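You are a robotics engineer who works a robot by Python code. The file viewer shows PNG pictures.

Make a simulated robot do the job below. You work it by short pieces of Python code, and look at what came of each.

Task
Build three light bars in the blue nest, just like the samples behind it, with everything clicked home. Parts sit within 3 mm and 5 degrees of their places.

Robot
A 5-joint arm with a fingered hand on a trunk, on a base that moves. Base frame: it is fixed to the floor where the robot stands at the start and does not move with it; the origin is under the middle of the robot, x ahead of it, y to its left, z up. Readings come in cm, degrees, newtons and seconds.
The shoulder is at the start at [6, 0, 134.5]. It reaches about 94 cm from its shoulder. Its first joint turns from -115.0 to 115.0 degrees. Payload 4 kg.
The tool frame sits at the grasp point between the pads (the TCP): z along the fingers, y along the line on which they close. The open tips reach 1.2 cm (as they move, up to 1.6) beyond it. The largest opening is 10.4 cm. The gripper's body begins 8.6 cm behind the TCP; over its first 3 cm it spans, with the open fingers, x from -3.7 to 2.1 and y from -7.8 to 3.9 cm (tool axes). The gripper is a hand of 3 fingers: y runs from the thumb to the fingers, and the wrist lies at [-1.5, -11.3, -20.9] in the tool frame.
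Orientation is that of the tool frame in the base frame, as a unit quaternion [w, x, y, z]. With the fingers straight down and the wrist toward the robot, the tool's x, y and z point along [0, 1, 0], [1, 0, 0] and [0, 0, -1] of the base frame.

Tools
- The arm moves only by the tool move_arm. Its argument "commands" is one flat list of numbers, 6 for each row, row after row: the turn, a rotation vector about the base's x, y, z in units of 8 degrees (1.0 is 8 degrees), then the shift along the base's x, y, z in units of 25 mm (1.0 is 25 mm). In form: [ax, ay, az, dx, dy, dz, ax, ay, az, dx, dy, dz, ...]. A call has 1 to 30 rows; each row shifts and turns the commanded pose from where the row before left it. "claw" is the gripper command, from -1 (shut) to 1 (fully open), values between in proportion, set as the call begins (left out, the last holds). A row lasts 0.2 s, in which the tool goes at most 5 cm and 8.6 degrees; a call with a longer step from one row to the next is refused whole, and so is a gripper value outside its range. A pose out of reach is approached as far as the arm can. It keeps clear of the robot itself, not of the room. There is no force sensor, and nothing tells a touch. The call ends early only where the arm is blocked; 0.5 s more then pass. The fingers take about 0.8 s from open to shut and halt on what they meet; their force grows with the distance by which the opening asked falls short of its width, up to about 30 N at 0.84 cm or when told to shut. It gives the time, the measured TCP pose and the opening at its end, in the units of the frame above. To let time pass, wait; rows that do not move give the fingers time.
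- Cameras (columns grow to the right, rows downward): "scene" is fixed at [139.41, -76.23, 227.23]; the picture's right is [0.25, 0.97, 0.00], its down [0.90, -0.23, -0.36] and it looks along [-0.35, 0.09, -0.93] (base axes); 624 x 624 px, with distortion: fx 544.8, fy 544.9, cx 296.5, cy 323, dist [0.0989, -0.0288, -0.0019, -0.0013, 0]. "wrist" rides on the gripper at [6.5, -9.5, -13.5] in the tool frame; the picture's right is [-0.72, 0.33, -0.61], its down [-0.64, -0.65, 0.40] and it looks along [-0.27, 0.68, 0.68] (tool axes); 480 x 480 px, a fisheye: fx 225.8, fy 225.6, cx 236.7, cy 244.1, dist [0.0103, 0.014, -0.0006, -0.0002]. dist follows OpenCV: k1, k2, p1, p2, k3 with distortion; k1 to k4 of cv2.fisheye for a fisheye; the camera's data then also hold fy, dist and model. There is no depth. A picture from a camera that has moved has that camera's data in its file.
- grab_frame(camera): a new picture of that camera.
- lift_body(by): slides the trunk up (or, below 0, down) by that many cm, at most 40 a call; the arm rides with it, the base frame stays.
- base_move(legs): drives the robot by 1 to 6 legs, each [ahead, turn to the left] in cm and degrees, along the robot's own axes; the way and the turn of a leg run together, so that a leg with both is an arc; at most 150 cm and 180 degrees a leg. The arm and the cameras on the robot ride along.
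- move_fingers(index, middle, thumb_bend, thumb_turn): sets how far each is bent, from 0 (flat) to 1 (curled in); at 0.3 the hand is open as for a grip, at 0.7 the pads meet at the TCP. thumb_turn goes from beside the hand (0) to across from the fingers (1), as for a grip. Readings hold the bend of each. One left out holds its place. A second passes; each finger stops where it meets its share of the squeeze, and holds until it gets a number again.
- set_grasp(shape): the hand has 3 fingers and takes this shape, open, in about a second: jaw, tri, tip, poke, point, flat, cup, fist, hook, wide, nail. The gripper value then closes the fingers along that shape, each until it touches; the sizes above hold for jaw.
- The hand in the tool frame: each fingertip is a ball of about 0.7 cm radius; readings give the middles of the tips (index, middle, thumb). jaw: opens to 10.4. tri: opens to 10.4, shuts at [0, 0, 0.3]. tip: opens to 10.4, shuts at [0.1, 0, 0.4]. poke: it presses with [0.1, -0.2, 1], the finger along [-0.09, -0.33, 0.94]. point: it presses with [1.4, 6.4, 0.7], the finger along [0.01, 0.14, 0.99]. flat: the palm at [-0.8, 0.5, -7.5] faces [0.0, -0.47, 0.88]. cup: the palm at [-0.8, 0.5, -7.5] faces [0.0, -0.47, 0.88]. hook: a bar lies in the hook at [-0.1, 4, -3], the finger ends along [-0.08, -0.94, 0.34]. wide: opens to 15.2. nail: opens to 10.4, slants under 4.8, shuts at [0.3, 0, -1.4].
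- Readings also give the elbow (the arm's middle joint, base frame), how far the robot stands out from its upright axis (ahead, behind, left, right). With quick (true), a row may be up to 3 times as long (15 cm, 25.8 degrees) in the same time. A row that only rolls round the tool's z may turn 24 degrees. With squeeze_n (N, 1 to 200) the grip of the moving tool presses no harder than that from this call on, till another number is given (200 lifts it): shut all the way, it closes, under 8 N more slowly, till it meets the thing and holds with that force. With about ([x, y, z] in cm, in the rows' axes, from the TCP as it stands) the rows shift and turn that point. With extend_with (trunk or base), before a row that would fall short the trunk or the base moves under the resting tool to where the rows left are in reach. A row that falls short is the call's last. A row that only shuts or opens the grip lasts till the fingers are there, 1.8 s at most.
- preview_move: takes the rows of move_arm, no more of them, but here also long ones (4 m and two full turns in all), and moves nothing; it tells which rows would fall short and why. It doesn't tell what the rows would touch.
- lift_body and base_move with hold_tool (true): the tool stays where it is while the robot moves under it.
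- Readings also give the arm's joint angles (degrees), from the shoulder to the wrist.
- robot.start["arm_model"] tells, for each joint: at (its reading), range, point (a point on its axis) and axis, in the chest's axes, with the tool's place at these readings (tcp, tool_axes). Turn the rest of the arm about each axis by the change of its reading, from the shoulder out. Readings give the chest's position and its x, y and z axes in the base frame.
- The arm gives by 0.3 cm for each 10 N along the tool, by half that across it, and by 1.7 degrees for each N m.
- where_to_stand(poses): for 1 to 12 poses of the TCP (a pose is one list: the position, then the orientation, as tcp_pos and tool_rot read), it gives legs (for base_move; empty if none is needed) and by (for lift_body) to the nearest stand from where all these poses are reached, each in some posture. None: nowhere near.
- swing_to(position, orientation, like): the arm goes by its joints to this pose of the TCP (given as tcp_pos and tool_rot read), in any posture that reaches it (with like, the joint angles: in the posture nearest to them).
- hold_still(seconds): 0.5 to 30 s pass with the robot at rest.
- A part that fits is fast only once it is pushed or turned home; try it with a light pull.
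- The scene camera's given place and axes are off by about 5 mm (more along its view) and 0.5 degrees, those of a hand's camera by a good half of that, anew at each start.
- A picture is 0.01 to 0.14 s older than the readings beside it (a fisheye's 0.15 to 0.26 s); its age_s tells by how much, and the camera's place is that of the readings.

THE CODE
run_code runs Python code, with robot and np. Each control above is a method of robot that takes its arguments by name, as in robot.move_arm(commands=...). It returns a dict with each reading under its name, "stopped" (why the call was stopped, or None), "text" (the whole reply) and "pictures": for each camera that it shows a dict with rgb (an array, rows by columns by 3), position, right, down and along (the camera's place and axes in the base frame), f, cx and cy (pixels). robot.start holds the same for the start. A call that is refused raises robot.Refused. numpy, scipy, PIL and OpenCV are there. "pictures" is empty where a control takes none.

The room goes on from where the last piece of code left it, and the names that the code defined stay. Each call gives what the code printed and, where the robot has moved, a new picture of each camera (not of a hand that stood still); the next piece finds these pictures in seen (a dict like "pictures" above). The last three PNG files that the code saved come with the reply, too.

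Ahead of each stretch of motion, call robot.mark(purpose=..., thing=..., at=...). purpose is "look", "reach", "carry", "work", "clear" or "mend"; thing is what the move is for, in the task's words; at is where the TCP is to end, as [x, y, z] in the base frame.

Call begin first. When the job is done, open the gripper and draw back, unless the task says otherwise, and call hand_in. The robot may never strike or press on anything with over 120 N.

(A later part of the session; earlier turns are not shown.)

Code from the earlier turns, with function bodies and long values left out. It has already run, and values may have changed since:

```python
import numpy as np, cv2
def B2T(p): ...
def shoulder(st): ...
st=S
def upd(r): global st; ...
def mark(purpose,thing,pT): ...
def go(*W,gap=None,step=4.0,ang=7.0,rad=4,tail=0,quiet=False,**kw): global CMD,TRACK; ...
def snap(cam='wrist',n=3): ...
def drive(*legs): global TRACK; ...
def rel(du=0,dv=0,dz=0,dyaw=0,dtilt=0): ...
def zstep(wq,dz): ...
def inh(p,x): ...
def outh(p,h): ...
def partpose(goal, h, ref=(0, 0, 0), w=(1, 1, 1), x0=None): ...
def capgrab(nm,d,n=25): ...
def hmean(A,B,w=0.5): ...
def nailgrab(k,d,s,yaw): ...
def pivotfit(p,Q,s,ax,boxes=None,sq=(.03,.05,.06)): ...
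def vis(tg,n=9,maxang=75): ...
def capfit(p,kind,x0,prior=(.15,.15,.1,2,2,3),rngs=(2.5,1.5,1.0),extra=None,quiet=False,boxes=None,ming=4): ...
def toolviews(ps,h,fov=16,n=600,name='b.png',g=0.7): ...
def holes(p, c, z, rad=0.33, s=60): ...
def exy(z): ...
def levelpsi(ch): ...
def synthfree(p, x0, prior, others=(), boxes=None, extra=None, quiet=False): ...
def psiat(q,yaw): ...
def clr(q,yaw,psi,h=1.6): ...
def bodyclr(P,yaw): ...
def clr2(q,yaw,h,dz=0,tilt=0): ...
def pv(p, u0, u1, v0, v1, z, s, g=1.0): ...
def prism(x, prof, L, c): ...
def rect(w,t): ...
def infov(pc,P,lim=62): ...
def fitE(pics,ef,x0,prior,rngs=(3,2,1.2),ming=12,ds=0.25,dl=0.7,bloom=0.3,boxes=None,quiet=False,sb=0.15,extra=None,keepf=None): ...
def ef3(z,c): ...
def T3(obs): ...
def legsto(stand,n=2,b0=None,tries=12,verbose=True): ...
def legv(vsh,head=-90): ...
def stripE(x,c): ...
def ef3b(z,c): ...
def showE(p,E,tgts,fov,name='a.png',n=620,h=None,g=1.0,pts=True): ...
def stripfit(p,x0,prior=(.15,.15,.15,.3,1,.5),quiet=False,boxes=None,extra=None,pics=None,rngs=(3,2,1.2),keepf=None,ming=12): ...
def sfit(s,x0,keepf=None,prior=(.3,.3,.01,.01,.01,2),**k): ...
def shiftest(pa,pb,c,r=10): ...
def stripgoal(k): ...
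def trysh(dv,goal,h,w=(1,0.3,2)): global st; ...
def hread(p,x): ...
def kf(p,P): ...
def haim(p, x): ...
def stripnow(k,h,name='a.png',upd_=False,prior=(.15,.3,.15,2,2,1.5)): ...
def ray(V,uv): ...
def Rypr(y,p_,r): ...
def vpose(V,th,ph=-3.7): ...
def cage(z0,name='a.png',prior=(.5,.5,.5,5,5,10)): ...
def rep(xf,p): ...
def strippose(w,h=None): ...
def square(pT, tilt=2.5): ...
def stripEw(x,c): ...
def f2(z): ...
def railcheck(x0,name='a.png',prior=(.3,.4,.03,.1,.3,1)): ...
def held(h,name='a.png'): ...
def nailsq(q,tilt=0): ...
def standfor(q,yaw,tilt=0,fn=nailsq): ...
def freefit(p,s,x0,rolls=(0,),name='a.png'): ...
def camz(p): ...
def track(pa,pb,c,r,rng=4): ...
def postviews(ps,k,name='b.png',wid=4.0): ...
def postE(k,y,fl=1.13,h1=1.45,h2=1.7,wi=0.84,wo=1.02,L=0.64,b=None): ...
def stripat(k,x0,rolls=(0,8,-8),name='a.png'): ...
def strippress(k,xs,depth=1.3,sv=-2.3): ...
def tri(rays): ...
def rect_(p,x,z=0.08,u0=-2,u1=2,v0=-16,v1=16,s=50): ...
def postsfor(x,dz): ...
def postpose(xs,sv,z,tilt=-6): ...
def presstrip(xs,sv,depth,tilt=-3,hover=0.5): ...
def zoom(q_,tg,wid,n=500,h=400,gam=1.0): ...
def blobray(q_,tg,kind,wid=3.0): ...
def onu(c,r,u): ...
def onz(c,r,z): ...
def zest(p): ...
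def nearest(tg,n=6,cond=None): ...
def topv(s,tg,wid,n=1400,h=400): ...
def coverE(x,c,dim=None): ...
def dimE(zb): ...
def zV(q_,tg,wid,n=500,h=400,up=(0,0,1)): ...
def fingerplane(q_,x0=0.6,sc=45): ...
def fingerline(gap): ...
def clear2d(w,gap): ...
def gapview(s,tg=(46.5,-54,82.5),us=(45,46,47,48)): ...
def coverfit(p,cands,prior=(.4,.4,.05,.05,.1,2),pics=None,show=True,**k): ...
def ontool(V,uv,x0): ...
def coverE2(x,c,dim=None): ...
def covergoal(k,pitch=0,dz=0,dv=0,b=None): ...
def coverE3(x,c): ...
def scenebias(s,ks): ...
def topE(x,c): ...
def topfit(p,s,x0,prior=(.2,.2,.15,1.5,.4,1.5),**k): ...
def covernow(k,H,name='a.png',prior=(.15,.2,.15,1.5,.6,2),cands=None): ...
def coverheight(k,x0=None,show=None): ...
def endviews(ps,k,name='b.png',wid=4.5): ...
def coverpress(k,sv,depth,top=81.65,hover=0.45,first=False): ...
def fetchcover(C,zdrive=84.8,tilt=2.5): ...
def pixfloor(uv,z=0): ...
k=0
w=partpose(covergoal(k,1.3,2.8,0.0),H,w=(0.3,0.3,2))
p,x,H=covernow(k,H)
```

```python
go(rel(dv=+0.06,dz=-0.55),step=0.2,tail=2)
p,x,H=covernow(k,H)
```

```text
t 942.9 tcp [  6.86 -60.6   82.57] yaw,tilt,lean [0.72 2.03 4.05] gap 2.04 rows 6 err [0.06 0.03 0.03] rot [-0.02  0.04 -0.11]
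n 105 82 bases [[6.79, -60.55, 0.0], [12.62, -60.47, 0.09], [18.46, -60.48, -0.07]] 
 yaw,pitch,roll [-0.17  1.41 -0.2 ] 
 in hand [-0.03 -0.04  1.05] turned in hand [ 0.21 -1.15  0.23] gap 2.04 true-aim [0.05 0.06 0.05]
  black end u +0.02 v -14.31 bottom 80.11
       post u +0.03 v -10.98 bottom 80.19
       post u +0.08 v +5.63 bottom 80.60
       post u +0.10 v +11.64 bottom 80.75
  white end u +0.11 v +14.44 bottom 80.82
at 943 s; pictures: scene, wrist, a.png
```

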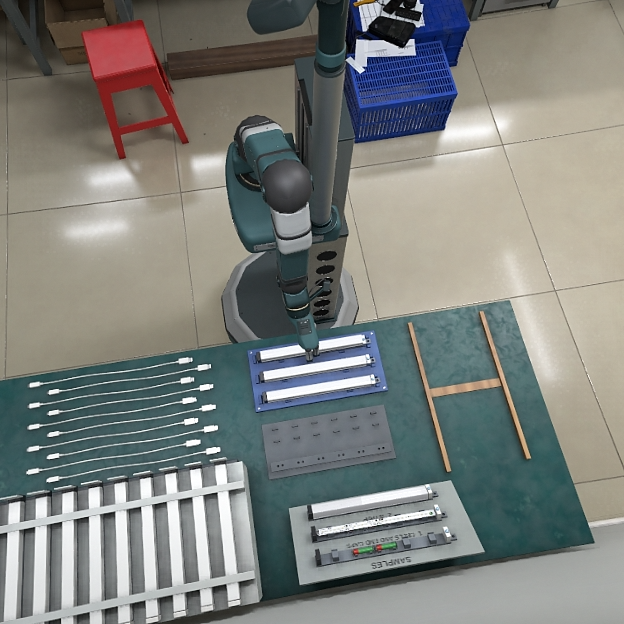

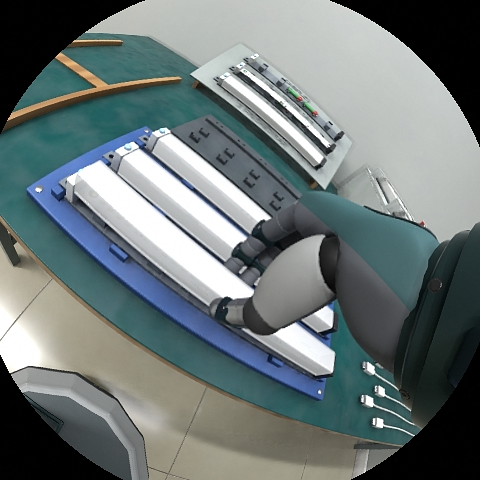

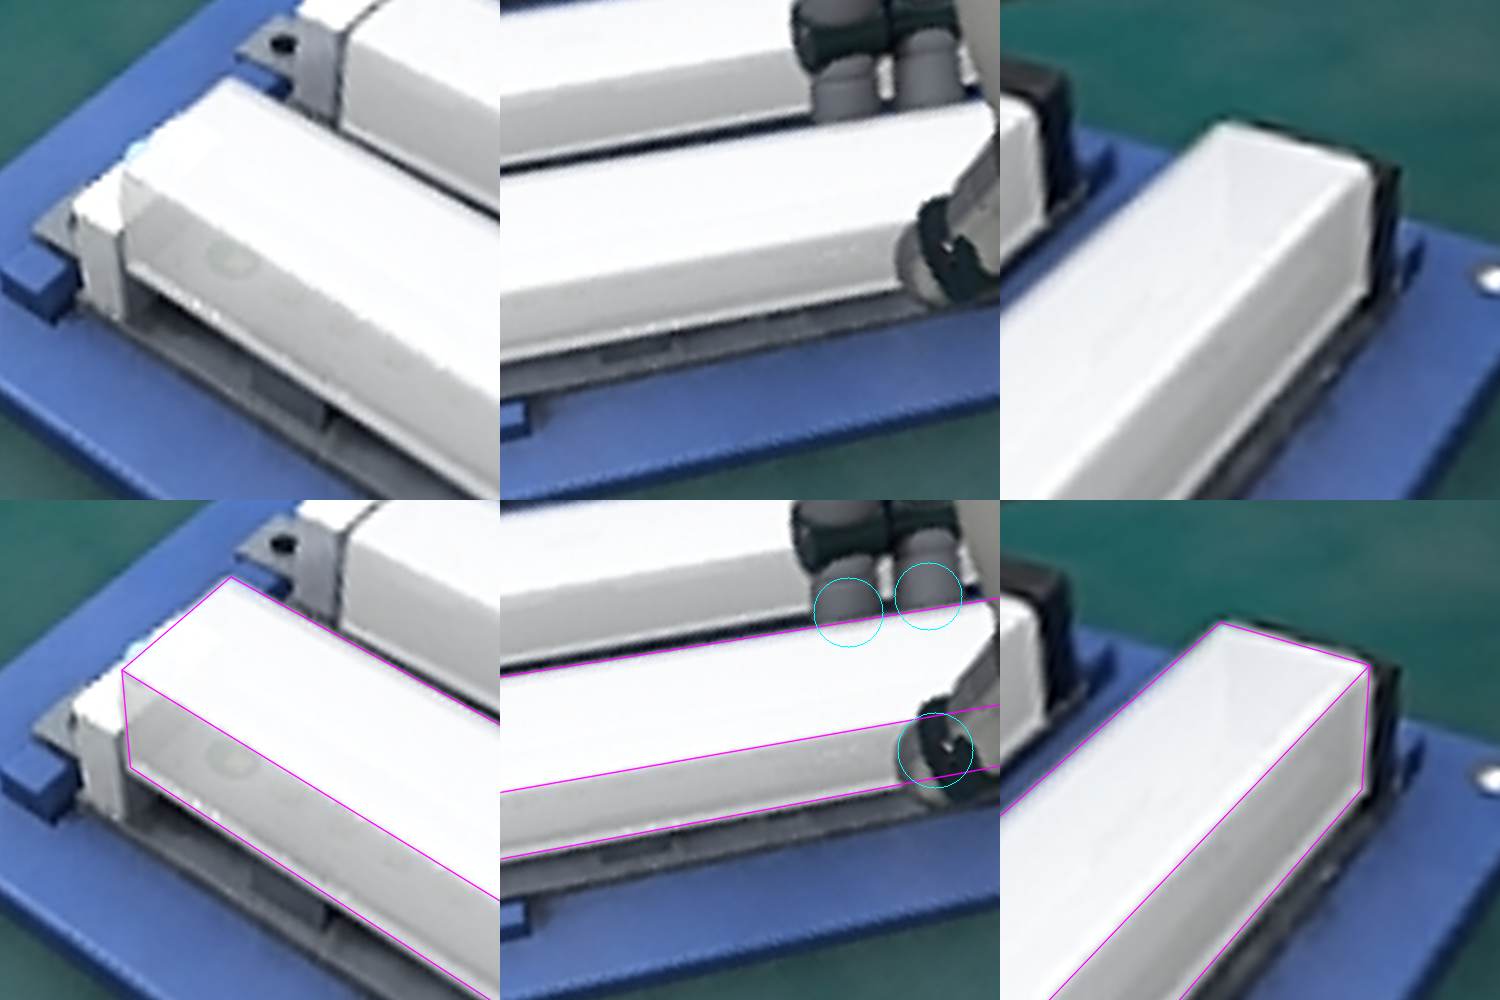

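```python
go(rel(du=-0.05,dv=-0.02,dz=-1.05),step=0.22,tail=2)
p,x,H=covernow(k,H)
```

```text
t 944.6 tcp [  6.82 -60.55  81.42] yaw,tilt,lean [0.72 2.03 4.05] gap 2.06 rows 8 err [ 0.08  0.1  -0.08] rot [-0.02  0.04 -0.11]
n 110 82 bases [[6.78, -60.55, 0.16], [12.62, -60.49, 0.09], [18.46, -60.48, -0.05]] 
 yaw,pitch,roll [-0.   -0.09 -0.47] 
 in hand [-0.03 -0.04  1.03] turned in hand [-0.17 -1.55 -0.41] gap 2.06 true-aim [0.04 0.02 0.03]
  black end u +0.01 v -14.40 bottom 79.44
       post u +0.01 v -11.07 bottom 79.43
       post u +0.01 v +5.55 bottom 79.40
       post u +0.01 v +11.56 bottom 79.39
  white end u +0.01 v +14.36 bottom 79.39
at 945 s; pictures: scene, wrist, a.png
```

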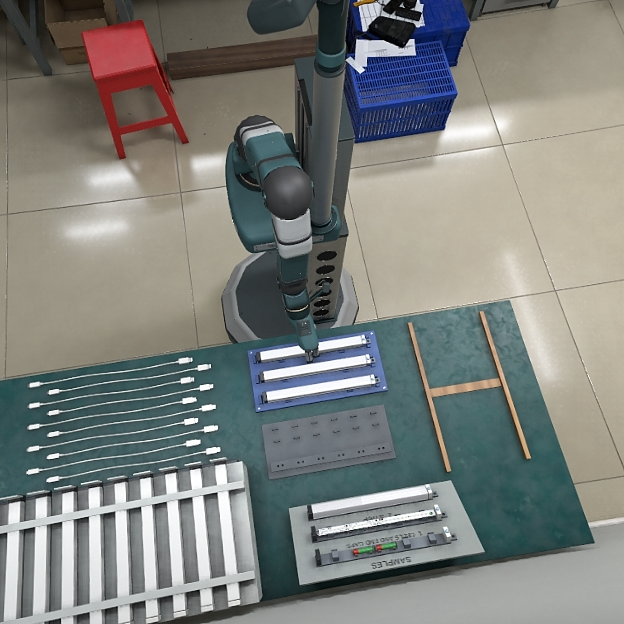

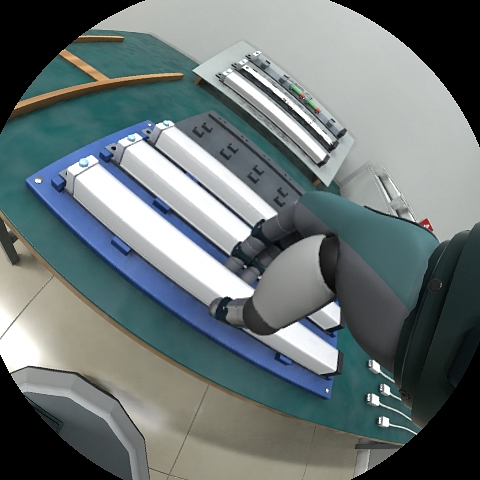

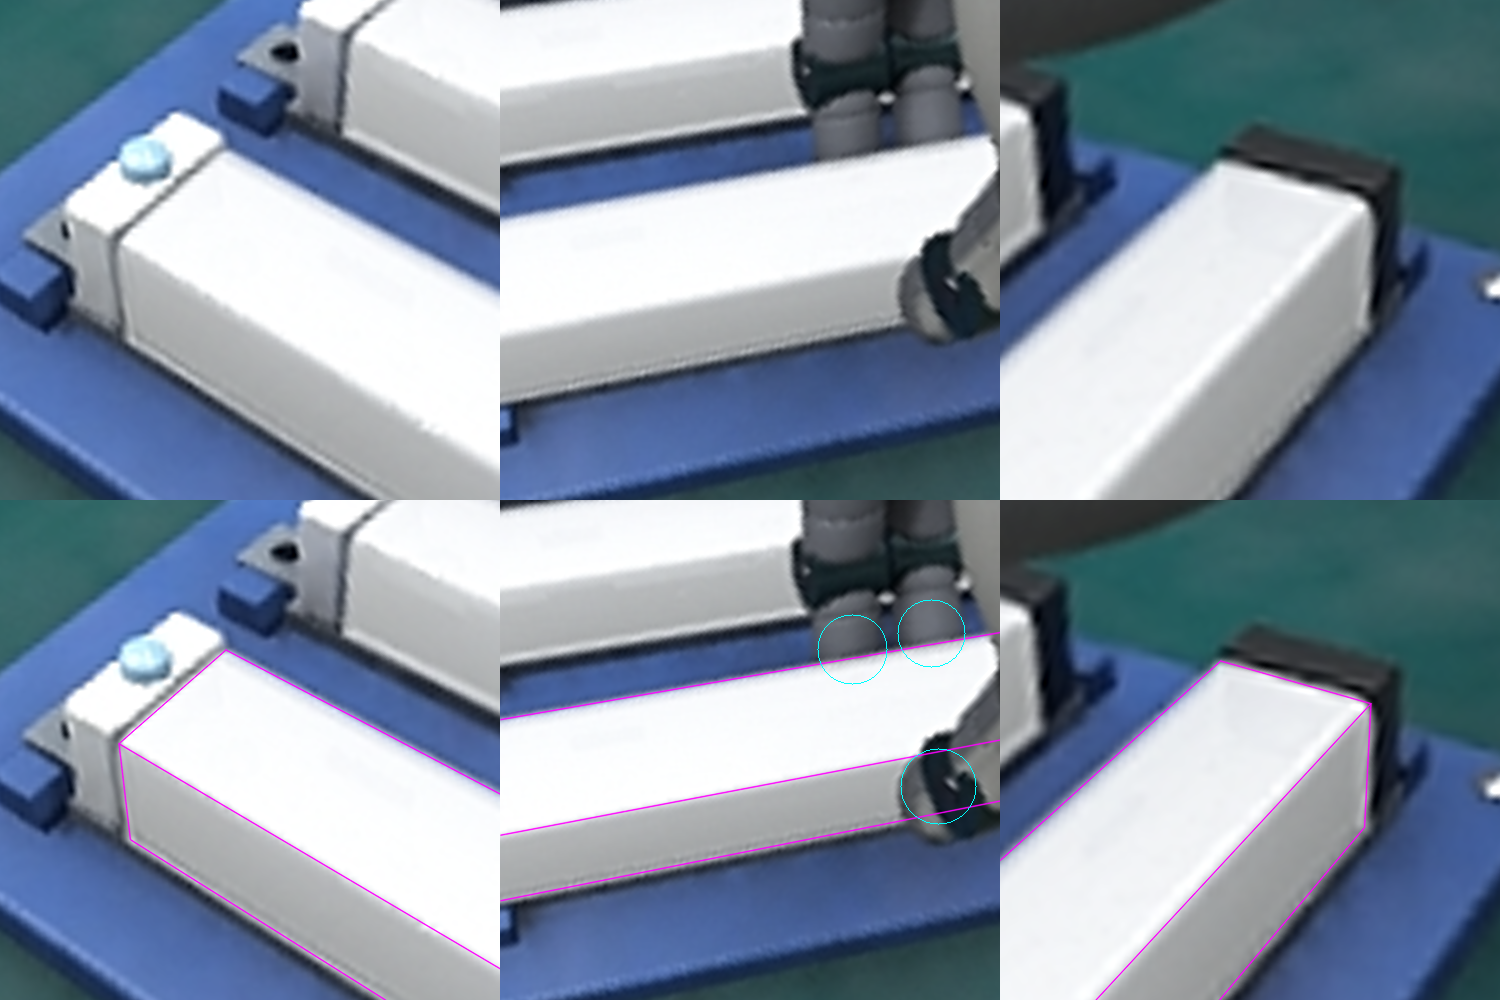

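```python
mark('work','cover',np.array([6.8,-60.55,81.0]))
go(rel(dz=-0.55),step=0.2,tail=2)
pa,xa=coverheight(k)
go(rel(dz=+1.25),step=0.25,tail=3)
pb,xb=coverheight(k)
endviews([pa,pb],k,wid=6)
```

```text
t 945.9 tcp [  6.6  -60.7   81.43] yaw,tilt,lean [0.7  2.43 4.15] gap 2.13 rows 6 err [-0.14 -0.07  0.49] rot [ 0.08 -0.36 -0.13]
W448 base [  6.8  -60.55   0.16] cover u -0.01 v -0.03 proud black/mid/white [ 0.01 -0.   -0.02] n 109 tcp [  6.77 -60.61  81.44] F 16
t 948.0 tcp [  6.79 -60.69  82.22] yaw,tilt,lean [0.71 2.27 4.14] gap 2.12 rows 10 err [ 0.05 -0.05  0.02] rot [ 0.07 -0.2  -0.12]
W450 base [  6.76 -60.55   0.14] cover u +0.14 v -0.12 proud black/mid/white [0.25 0.61 0.98] n 61 tcp [  6.86 -60.6   82.2 ] F 1
at 948 s; pictures: scene, wrist, b.png
```

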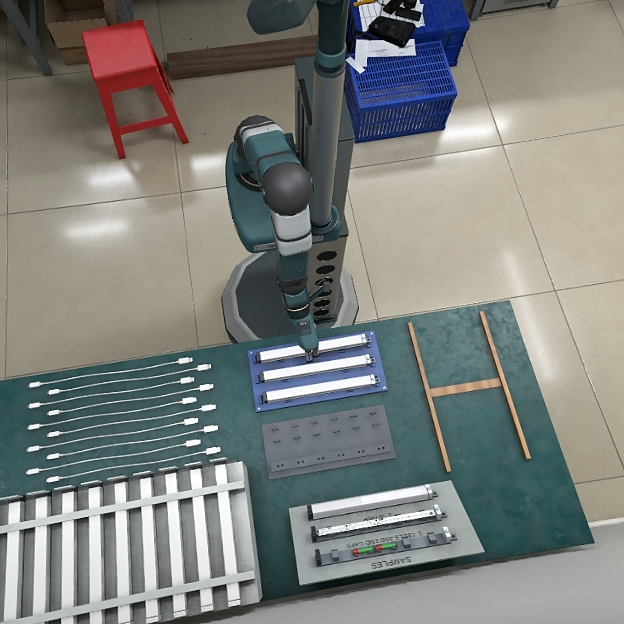

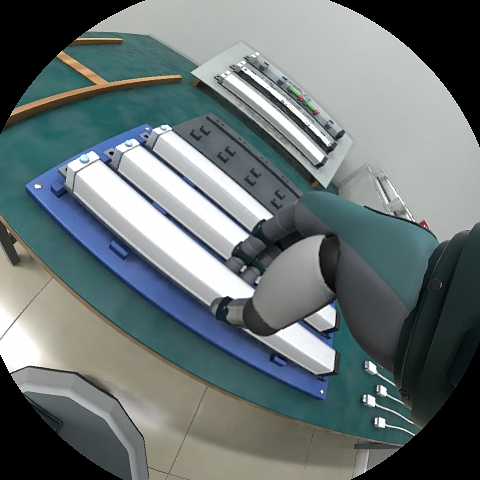

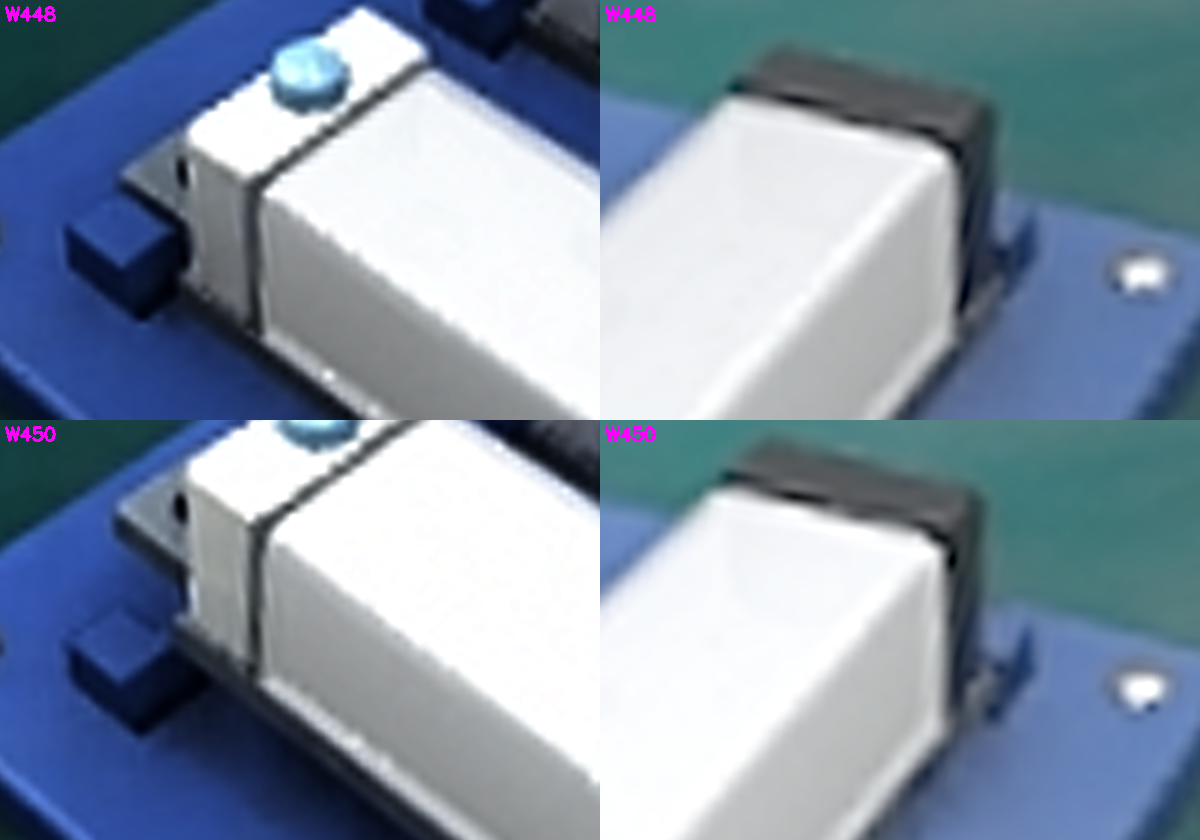

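```python
mark('carry','light bar',np.array([6.8,-60.55,81.4]))
go(rel(du=-0.06,dv=0.03,dz=-0.9),step=0.2,tail=2)
pc,xc=coverheight(k)
endviews([pa,pc],k,wid=6)
```

```text
t 950.0 tcp [  6.79 -60.63  81.6 ] yaw,tilt,lean [0.7  2.52 4.07] gap 2.12 rows 8 err [ 0.11 -0.03  0.3 ] rot [-0.04 -0.45 -0.13]
W452 base [  6.79 -60.55   0.07] cover u -0.01 v -0.03 proud black/mid/white [ 0.01 -0.01 -0.02] n 109 tcp [  6.77 -60.57  81.47] F 10
at 950 s; pictures: scene, wrist, b.png
```

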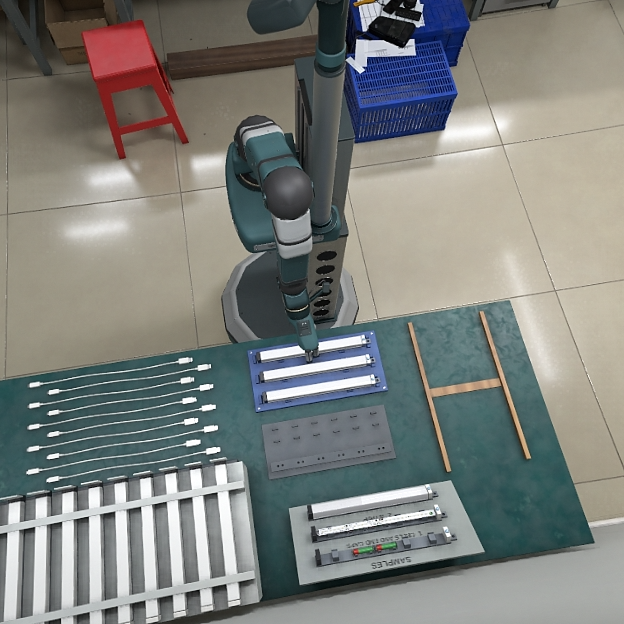

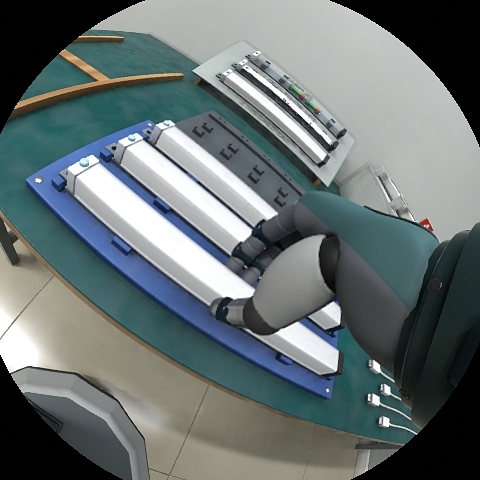

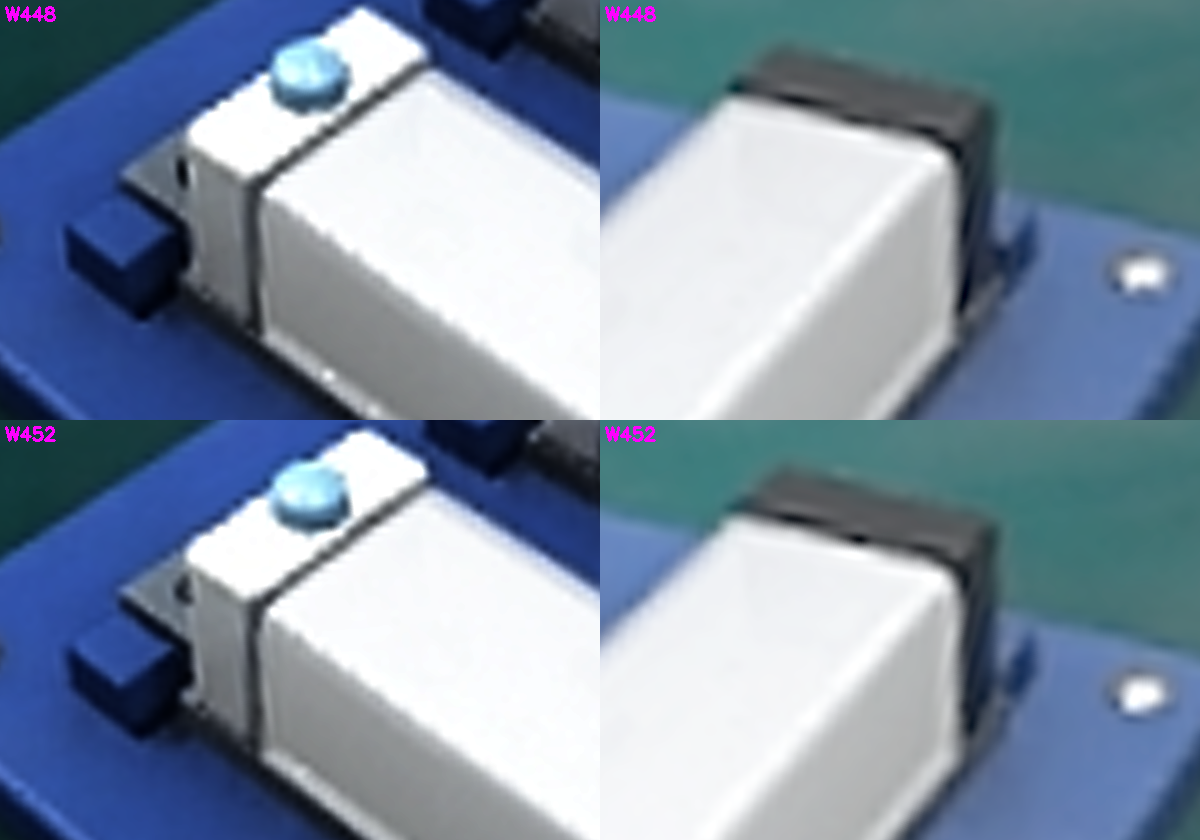

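```python
mark('clear','light bar',np.array([0.0,-60.6,96.0]))
go(rel(dz=0.25),gap=3.0,step=0.1,tail=1)
go(rel(dz=4.5),step=1.2,tail=0)
go(rel(du=-6.5,dz=10),gap=10.4,step=2.5,tail=1)
pw=snap('wrist',4); ps=snap('scene',4)
print(type(pw))
```

```text
t 951.8 tcp [  6.69 -60.59  81.46] yaw,tilt,lean [0.71 2.27 4.14] gap 3.1 rows 5 err [ 0.01  0.   -0.09] rot [ 0.03 -0.2  -0.12]
t 953.3 tcp [  6.54 -60.54  85.96] yaw,tilt,lean [0.71 2.11 4.14] gap 3.1 rows 5 err [-0.13  0.06 -0.08] rot [ 0.02 -0.04 -0.12]
Traceback (most recent call last):
  File "code443", line 4, in <module>
    go(rel(du=-6.5,dz=10),gap=10.4,step=2.5,tail=1)
    ~~^^^^^^^^^^^^^^^^^^^^^^^^^^^^^^^^^^^^^^^^^^^^^
  File "code22", line 30, in go
    rows,end=plan(W,step,ang,rad,start);check(rows,start)
                                        ~~~~~^^^^^^^^^^^^
  File "code11", line 18, in check
    if (q<QL[:,0]).any() or (q>QL[:,1]).any(): raise RuntimeError('joint limit %s at %s'%(q,B2T(p)))
                                               ^^^^^^^^^^^^^^^^^^^^^^^^^^^^^^^^^^^^^^^^^^^^^^^^^^^^^
RuntimeError: joint limit [-96.12  23.61 149.06 -31.98   7.38] at [  2.12 -60.6   93.02]
at 953 s; pictures: scene, wrist
```

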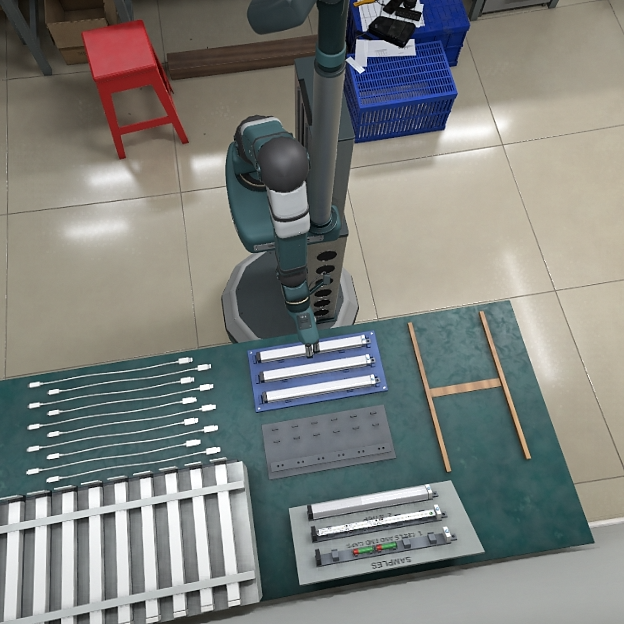

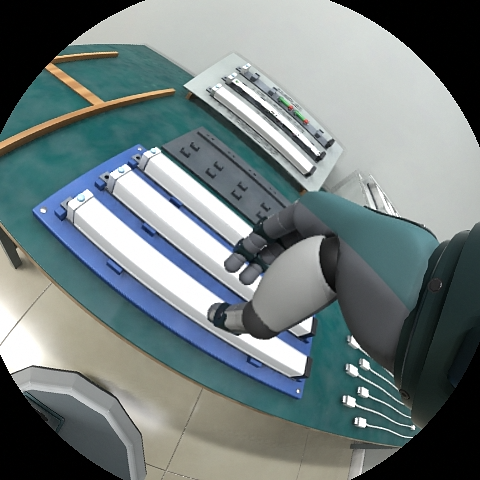

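```python
mark('clear','light bar',np.array([6.6,-60.6,98.0]))
try:
    go(rel(dz=12),gap=10.4,step=2.5,tail=1)
except Exception as e:
    print('ERR',e)
pw=snap('wrist',4); ps=snap('scene',4)
print(type(pw), st['text'][:900])
```

```text
t 954.8 tcp [  6.66 -60.61  97.85] yaw,tilt,lean [0.71 2.11 4.14] gap 10.39 rows 7 err [-0.01 -0.01 -0.17] rot [ 0.02 -0.04 -0.12]
<class 'dict'> clock: 954.8
tcp_pos: [93.22, -60.31, 97.85]
tool_rot: [-0.011, 0.733, 0.679, 0.039]
finger_gap: 10.39
shape: jaw
bend: [0.3, 0.3, 0.3, 0.97]
fingertips: [[0.64, 5.89, 0.35], [-1.03, 5.92, 0.44], [-0.03, -5.94, 0.13]]
joint angles: [-95.4, 16.9, 0.0, 142.0, 0.0, -18.2, 6.5]
elbow: [64.62, -62.71, 149.85]
joints allow a turn about the tool's z of: [0.0, 0.0]
trunk travel left (down, up): [-69.8, 29.2]
robot x, y, heading: [52.0, -56.73, -94.6]
stands out: [28.6, 28.6, 49.1, 32.6]
chest position: [51.64, -56.85, 118.41]
chest axes: [[-0.0814, -0.9967, 0.0], [0.9967, -0.0814, 0.0], [0.0, 0.0, 1.0]]
at 955 s; pictures: scene, wrist
```

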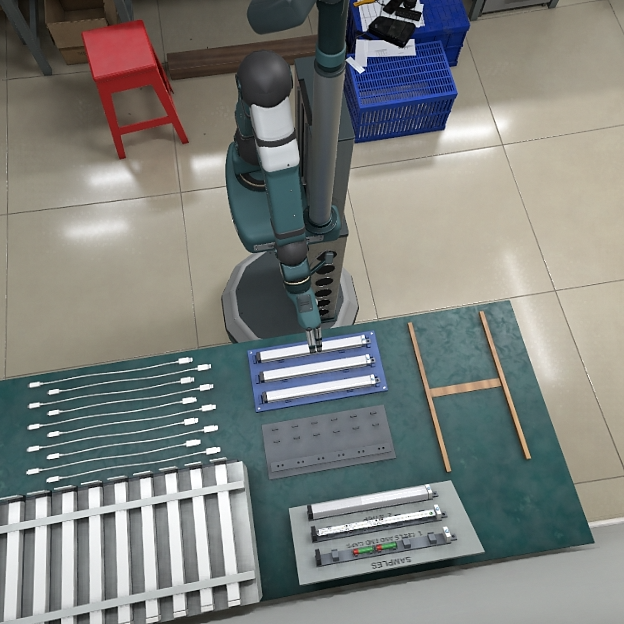

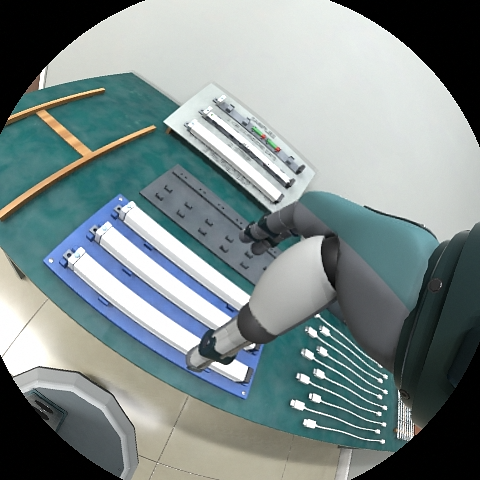

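```python
from PIL import Image
import cv2
def big(img,box,s):
    x0,y0,x1,y1=box
    return cv2.resize(np.clip(img[y0:y1,x0:x1],0,255).astype(np.uint8),None,fx=s,fy=s,interpolation=cv2.INTER_CUBIC)
S1=np.asarray(ps['rgb']); S0=np.asarray(robot.start['pictures']['scene']['rgb']); W1=np.asarray(pw['rgb'])
Image.fromarray(big(S1,(235,315,500,600),5)).save('f1.png')
Image.fromarray(big(W1,(30,70,330,410),4)).save('f2.png')
Image.fromarray(np.vstack([big(S0,(0,290,624,624),2),big(S1,(0,290,624,624),2)])).save('f3.png')
```

```text
at 955 s; pictures: f1.png, f2.png, f3.png
```

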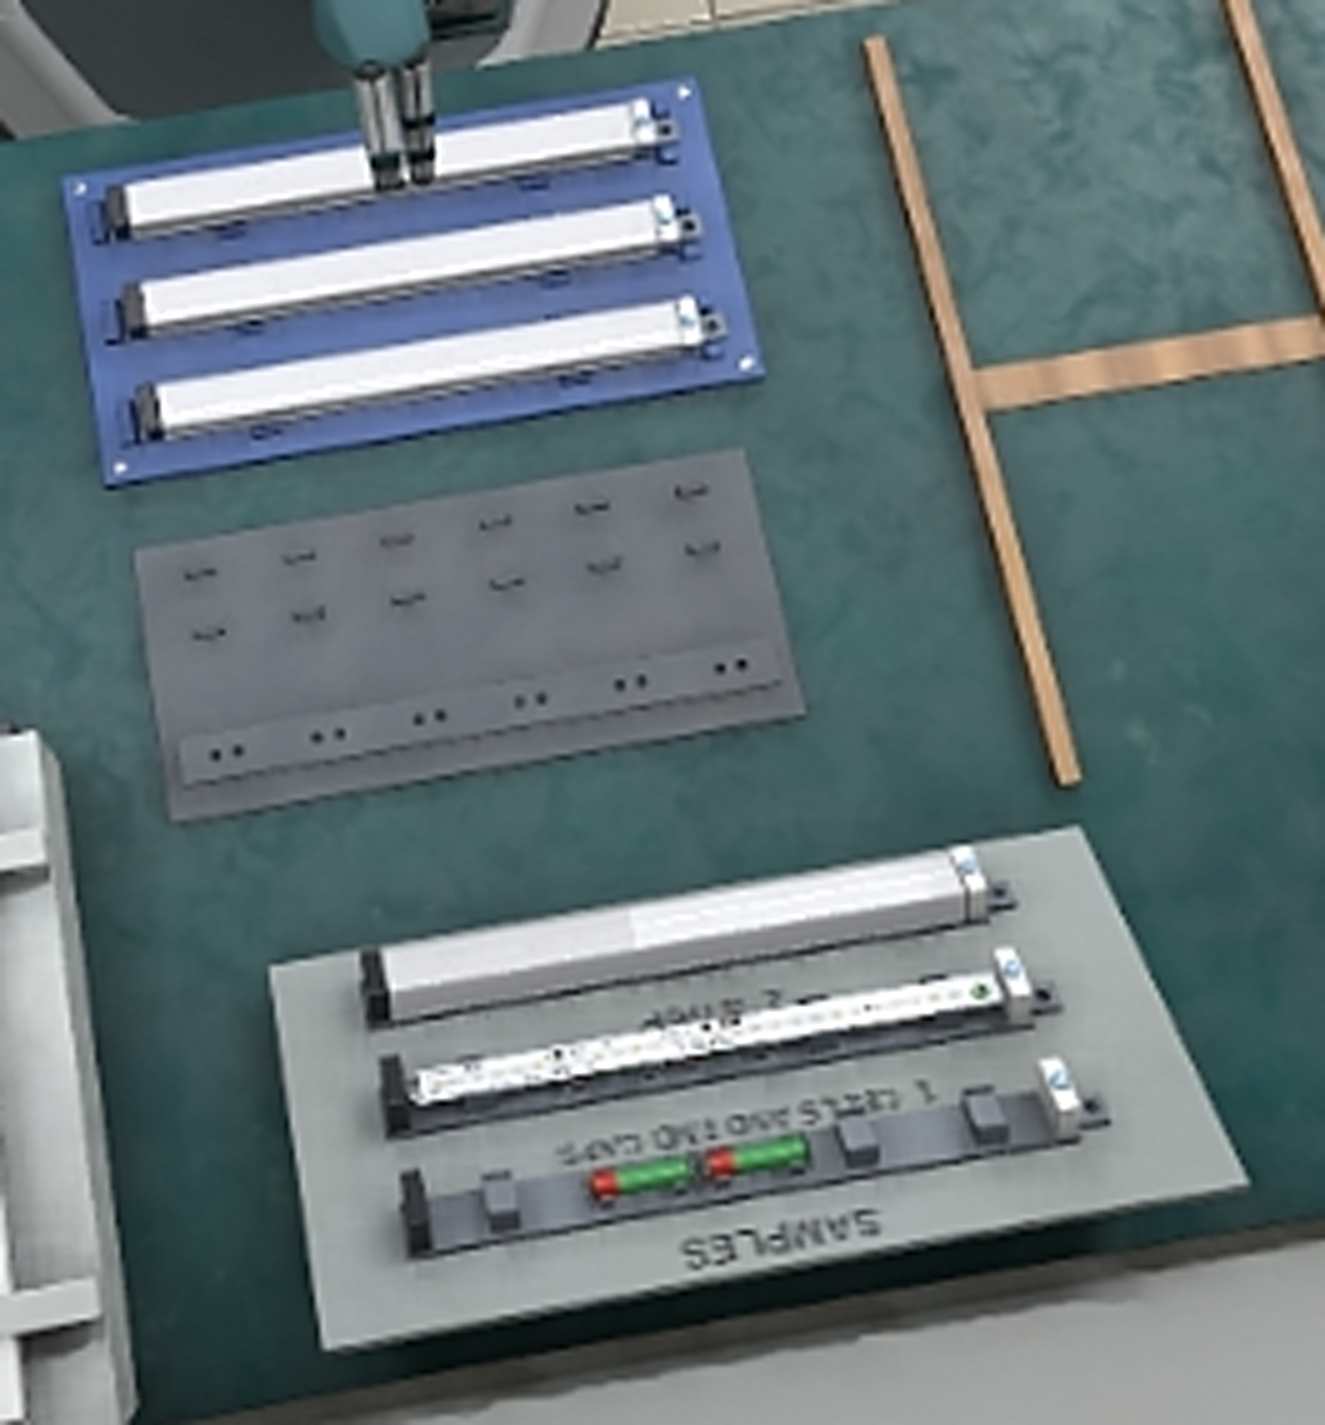

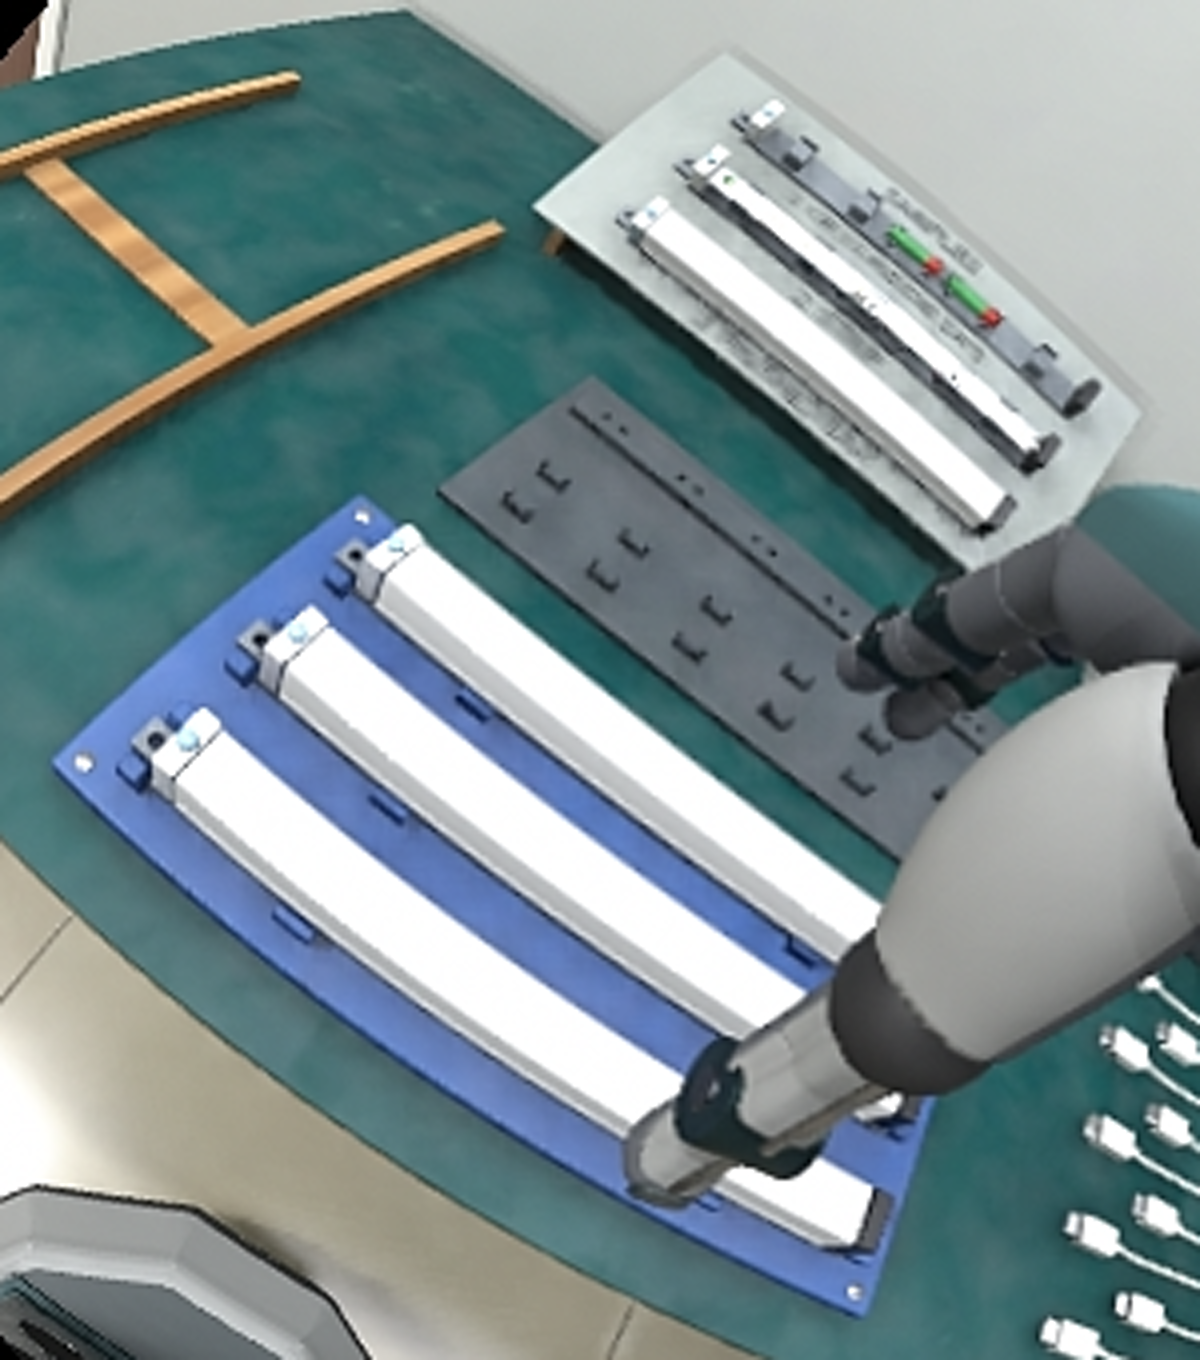

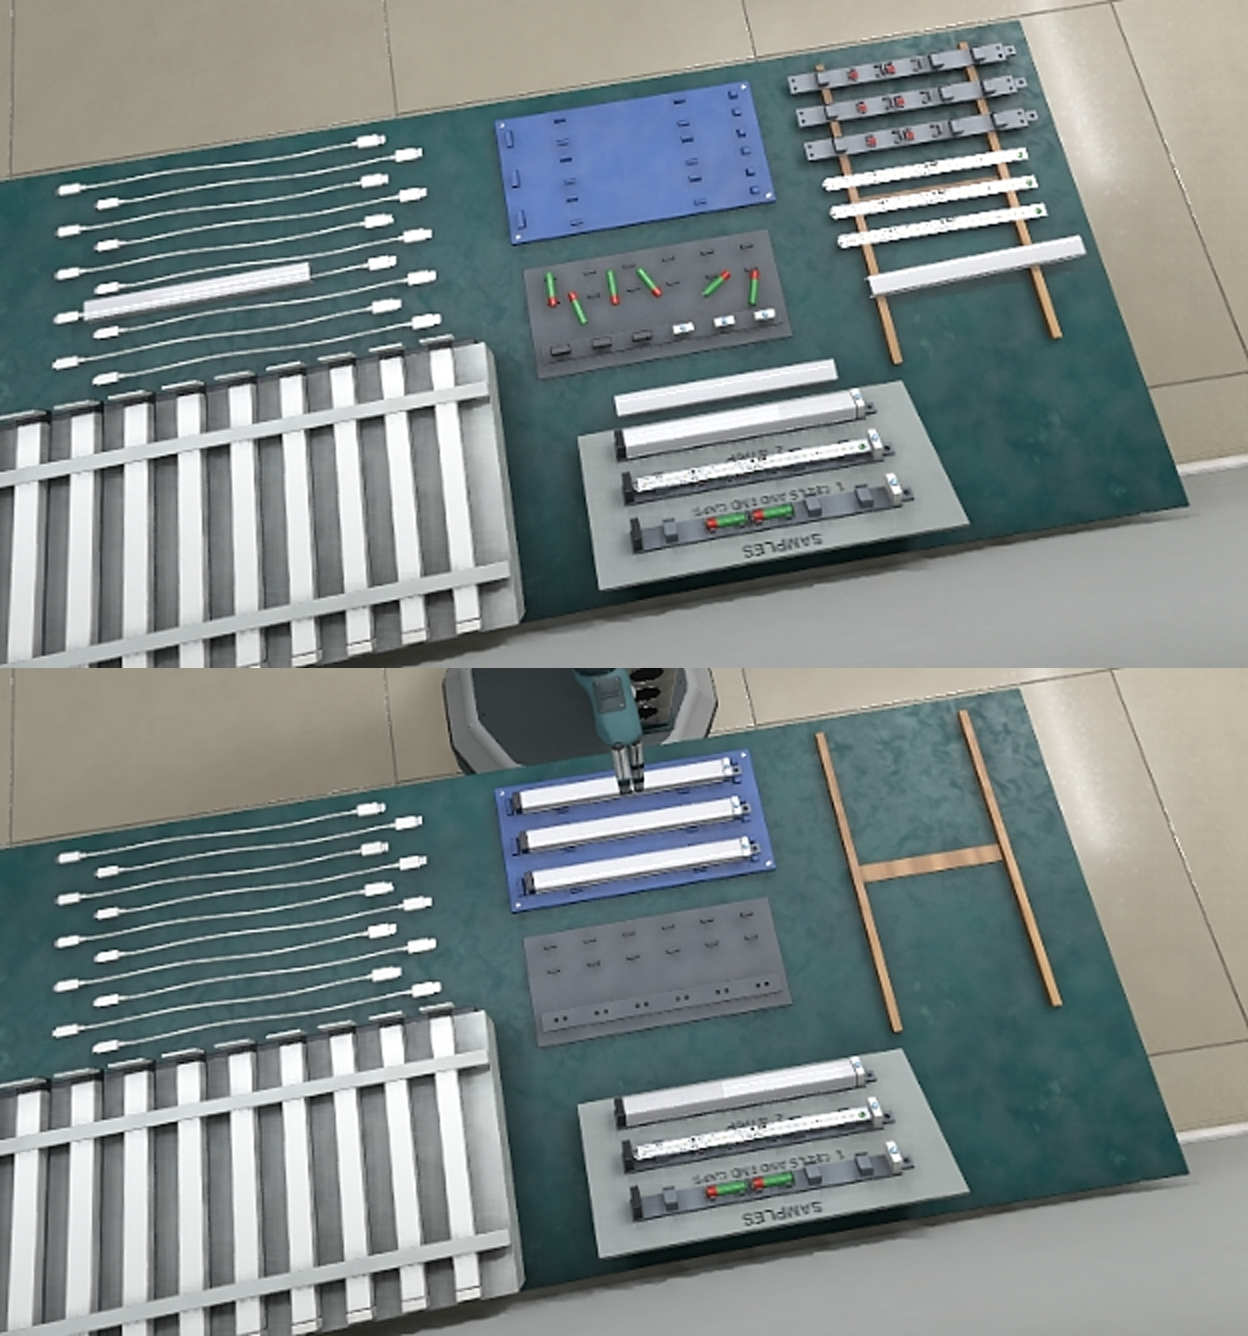

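Request:
hand_in()

```text
Handed in.
```

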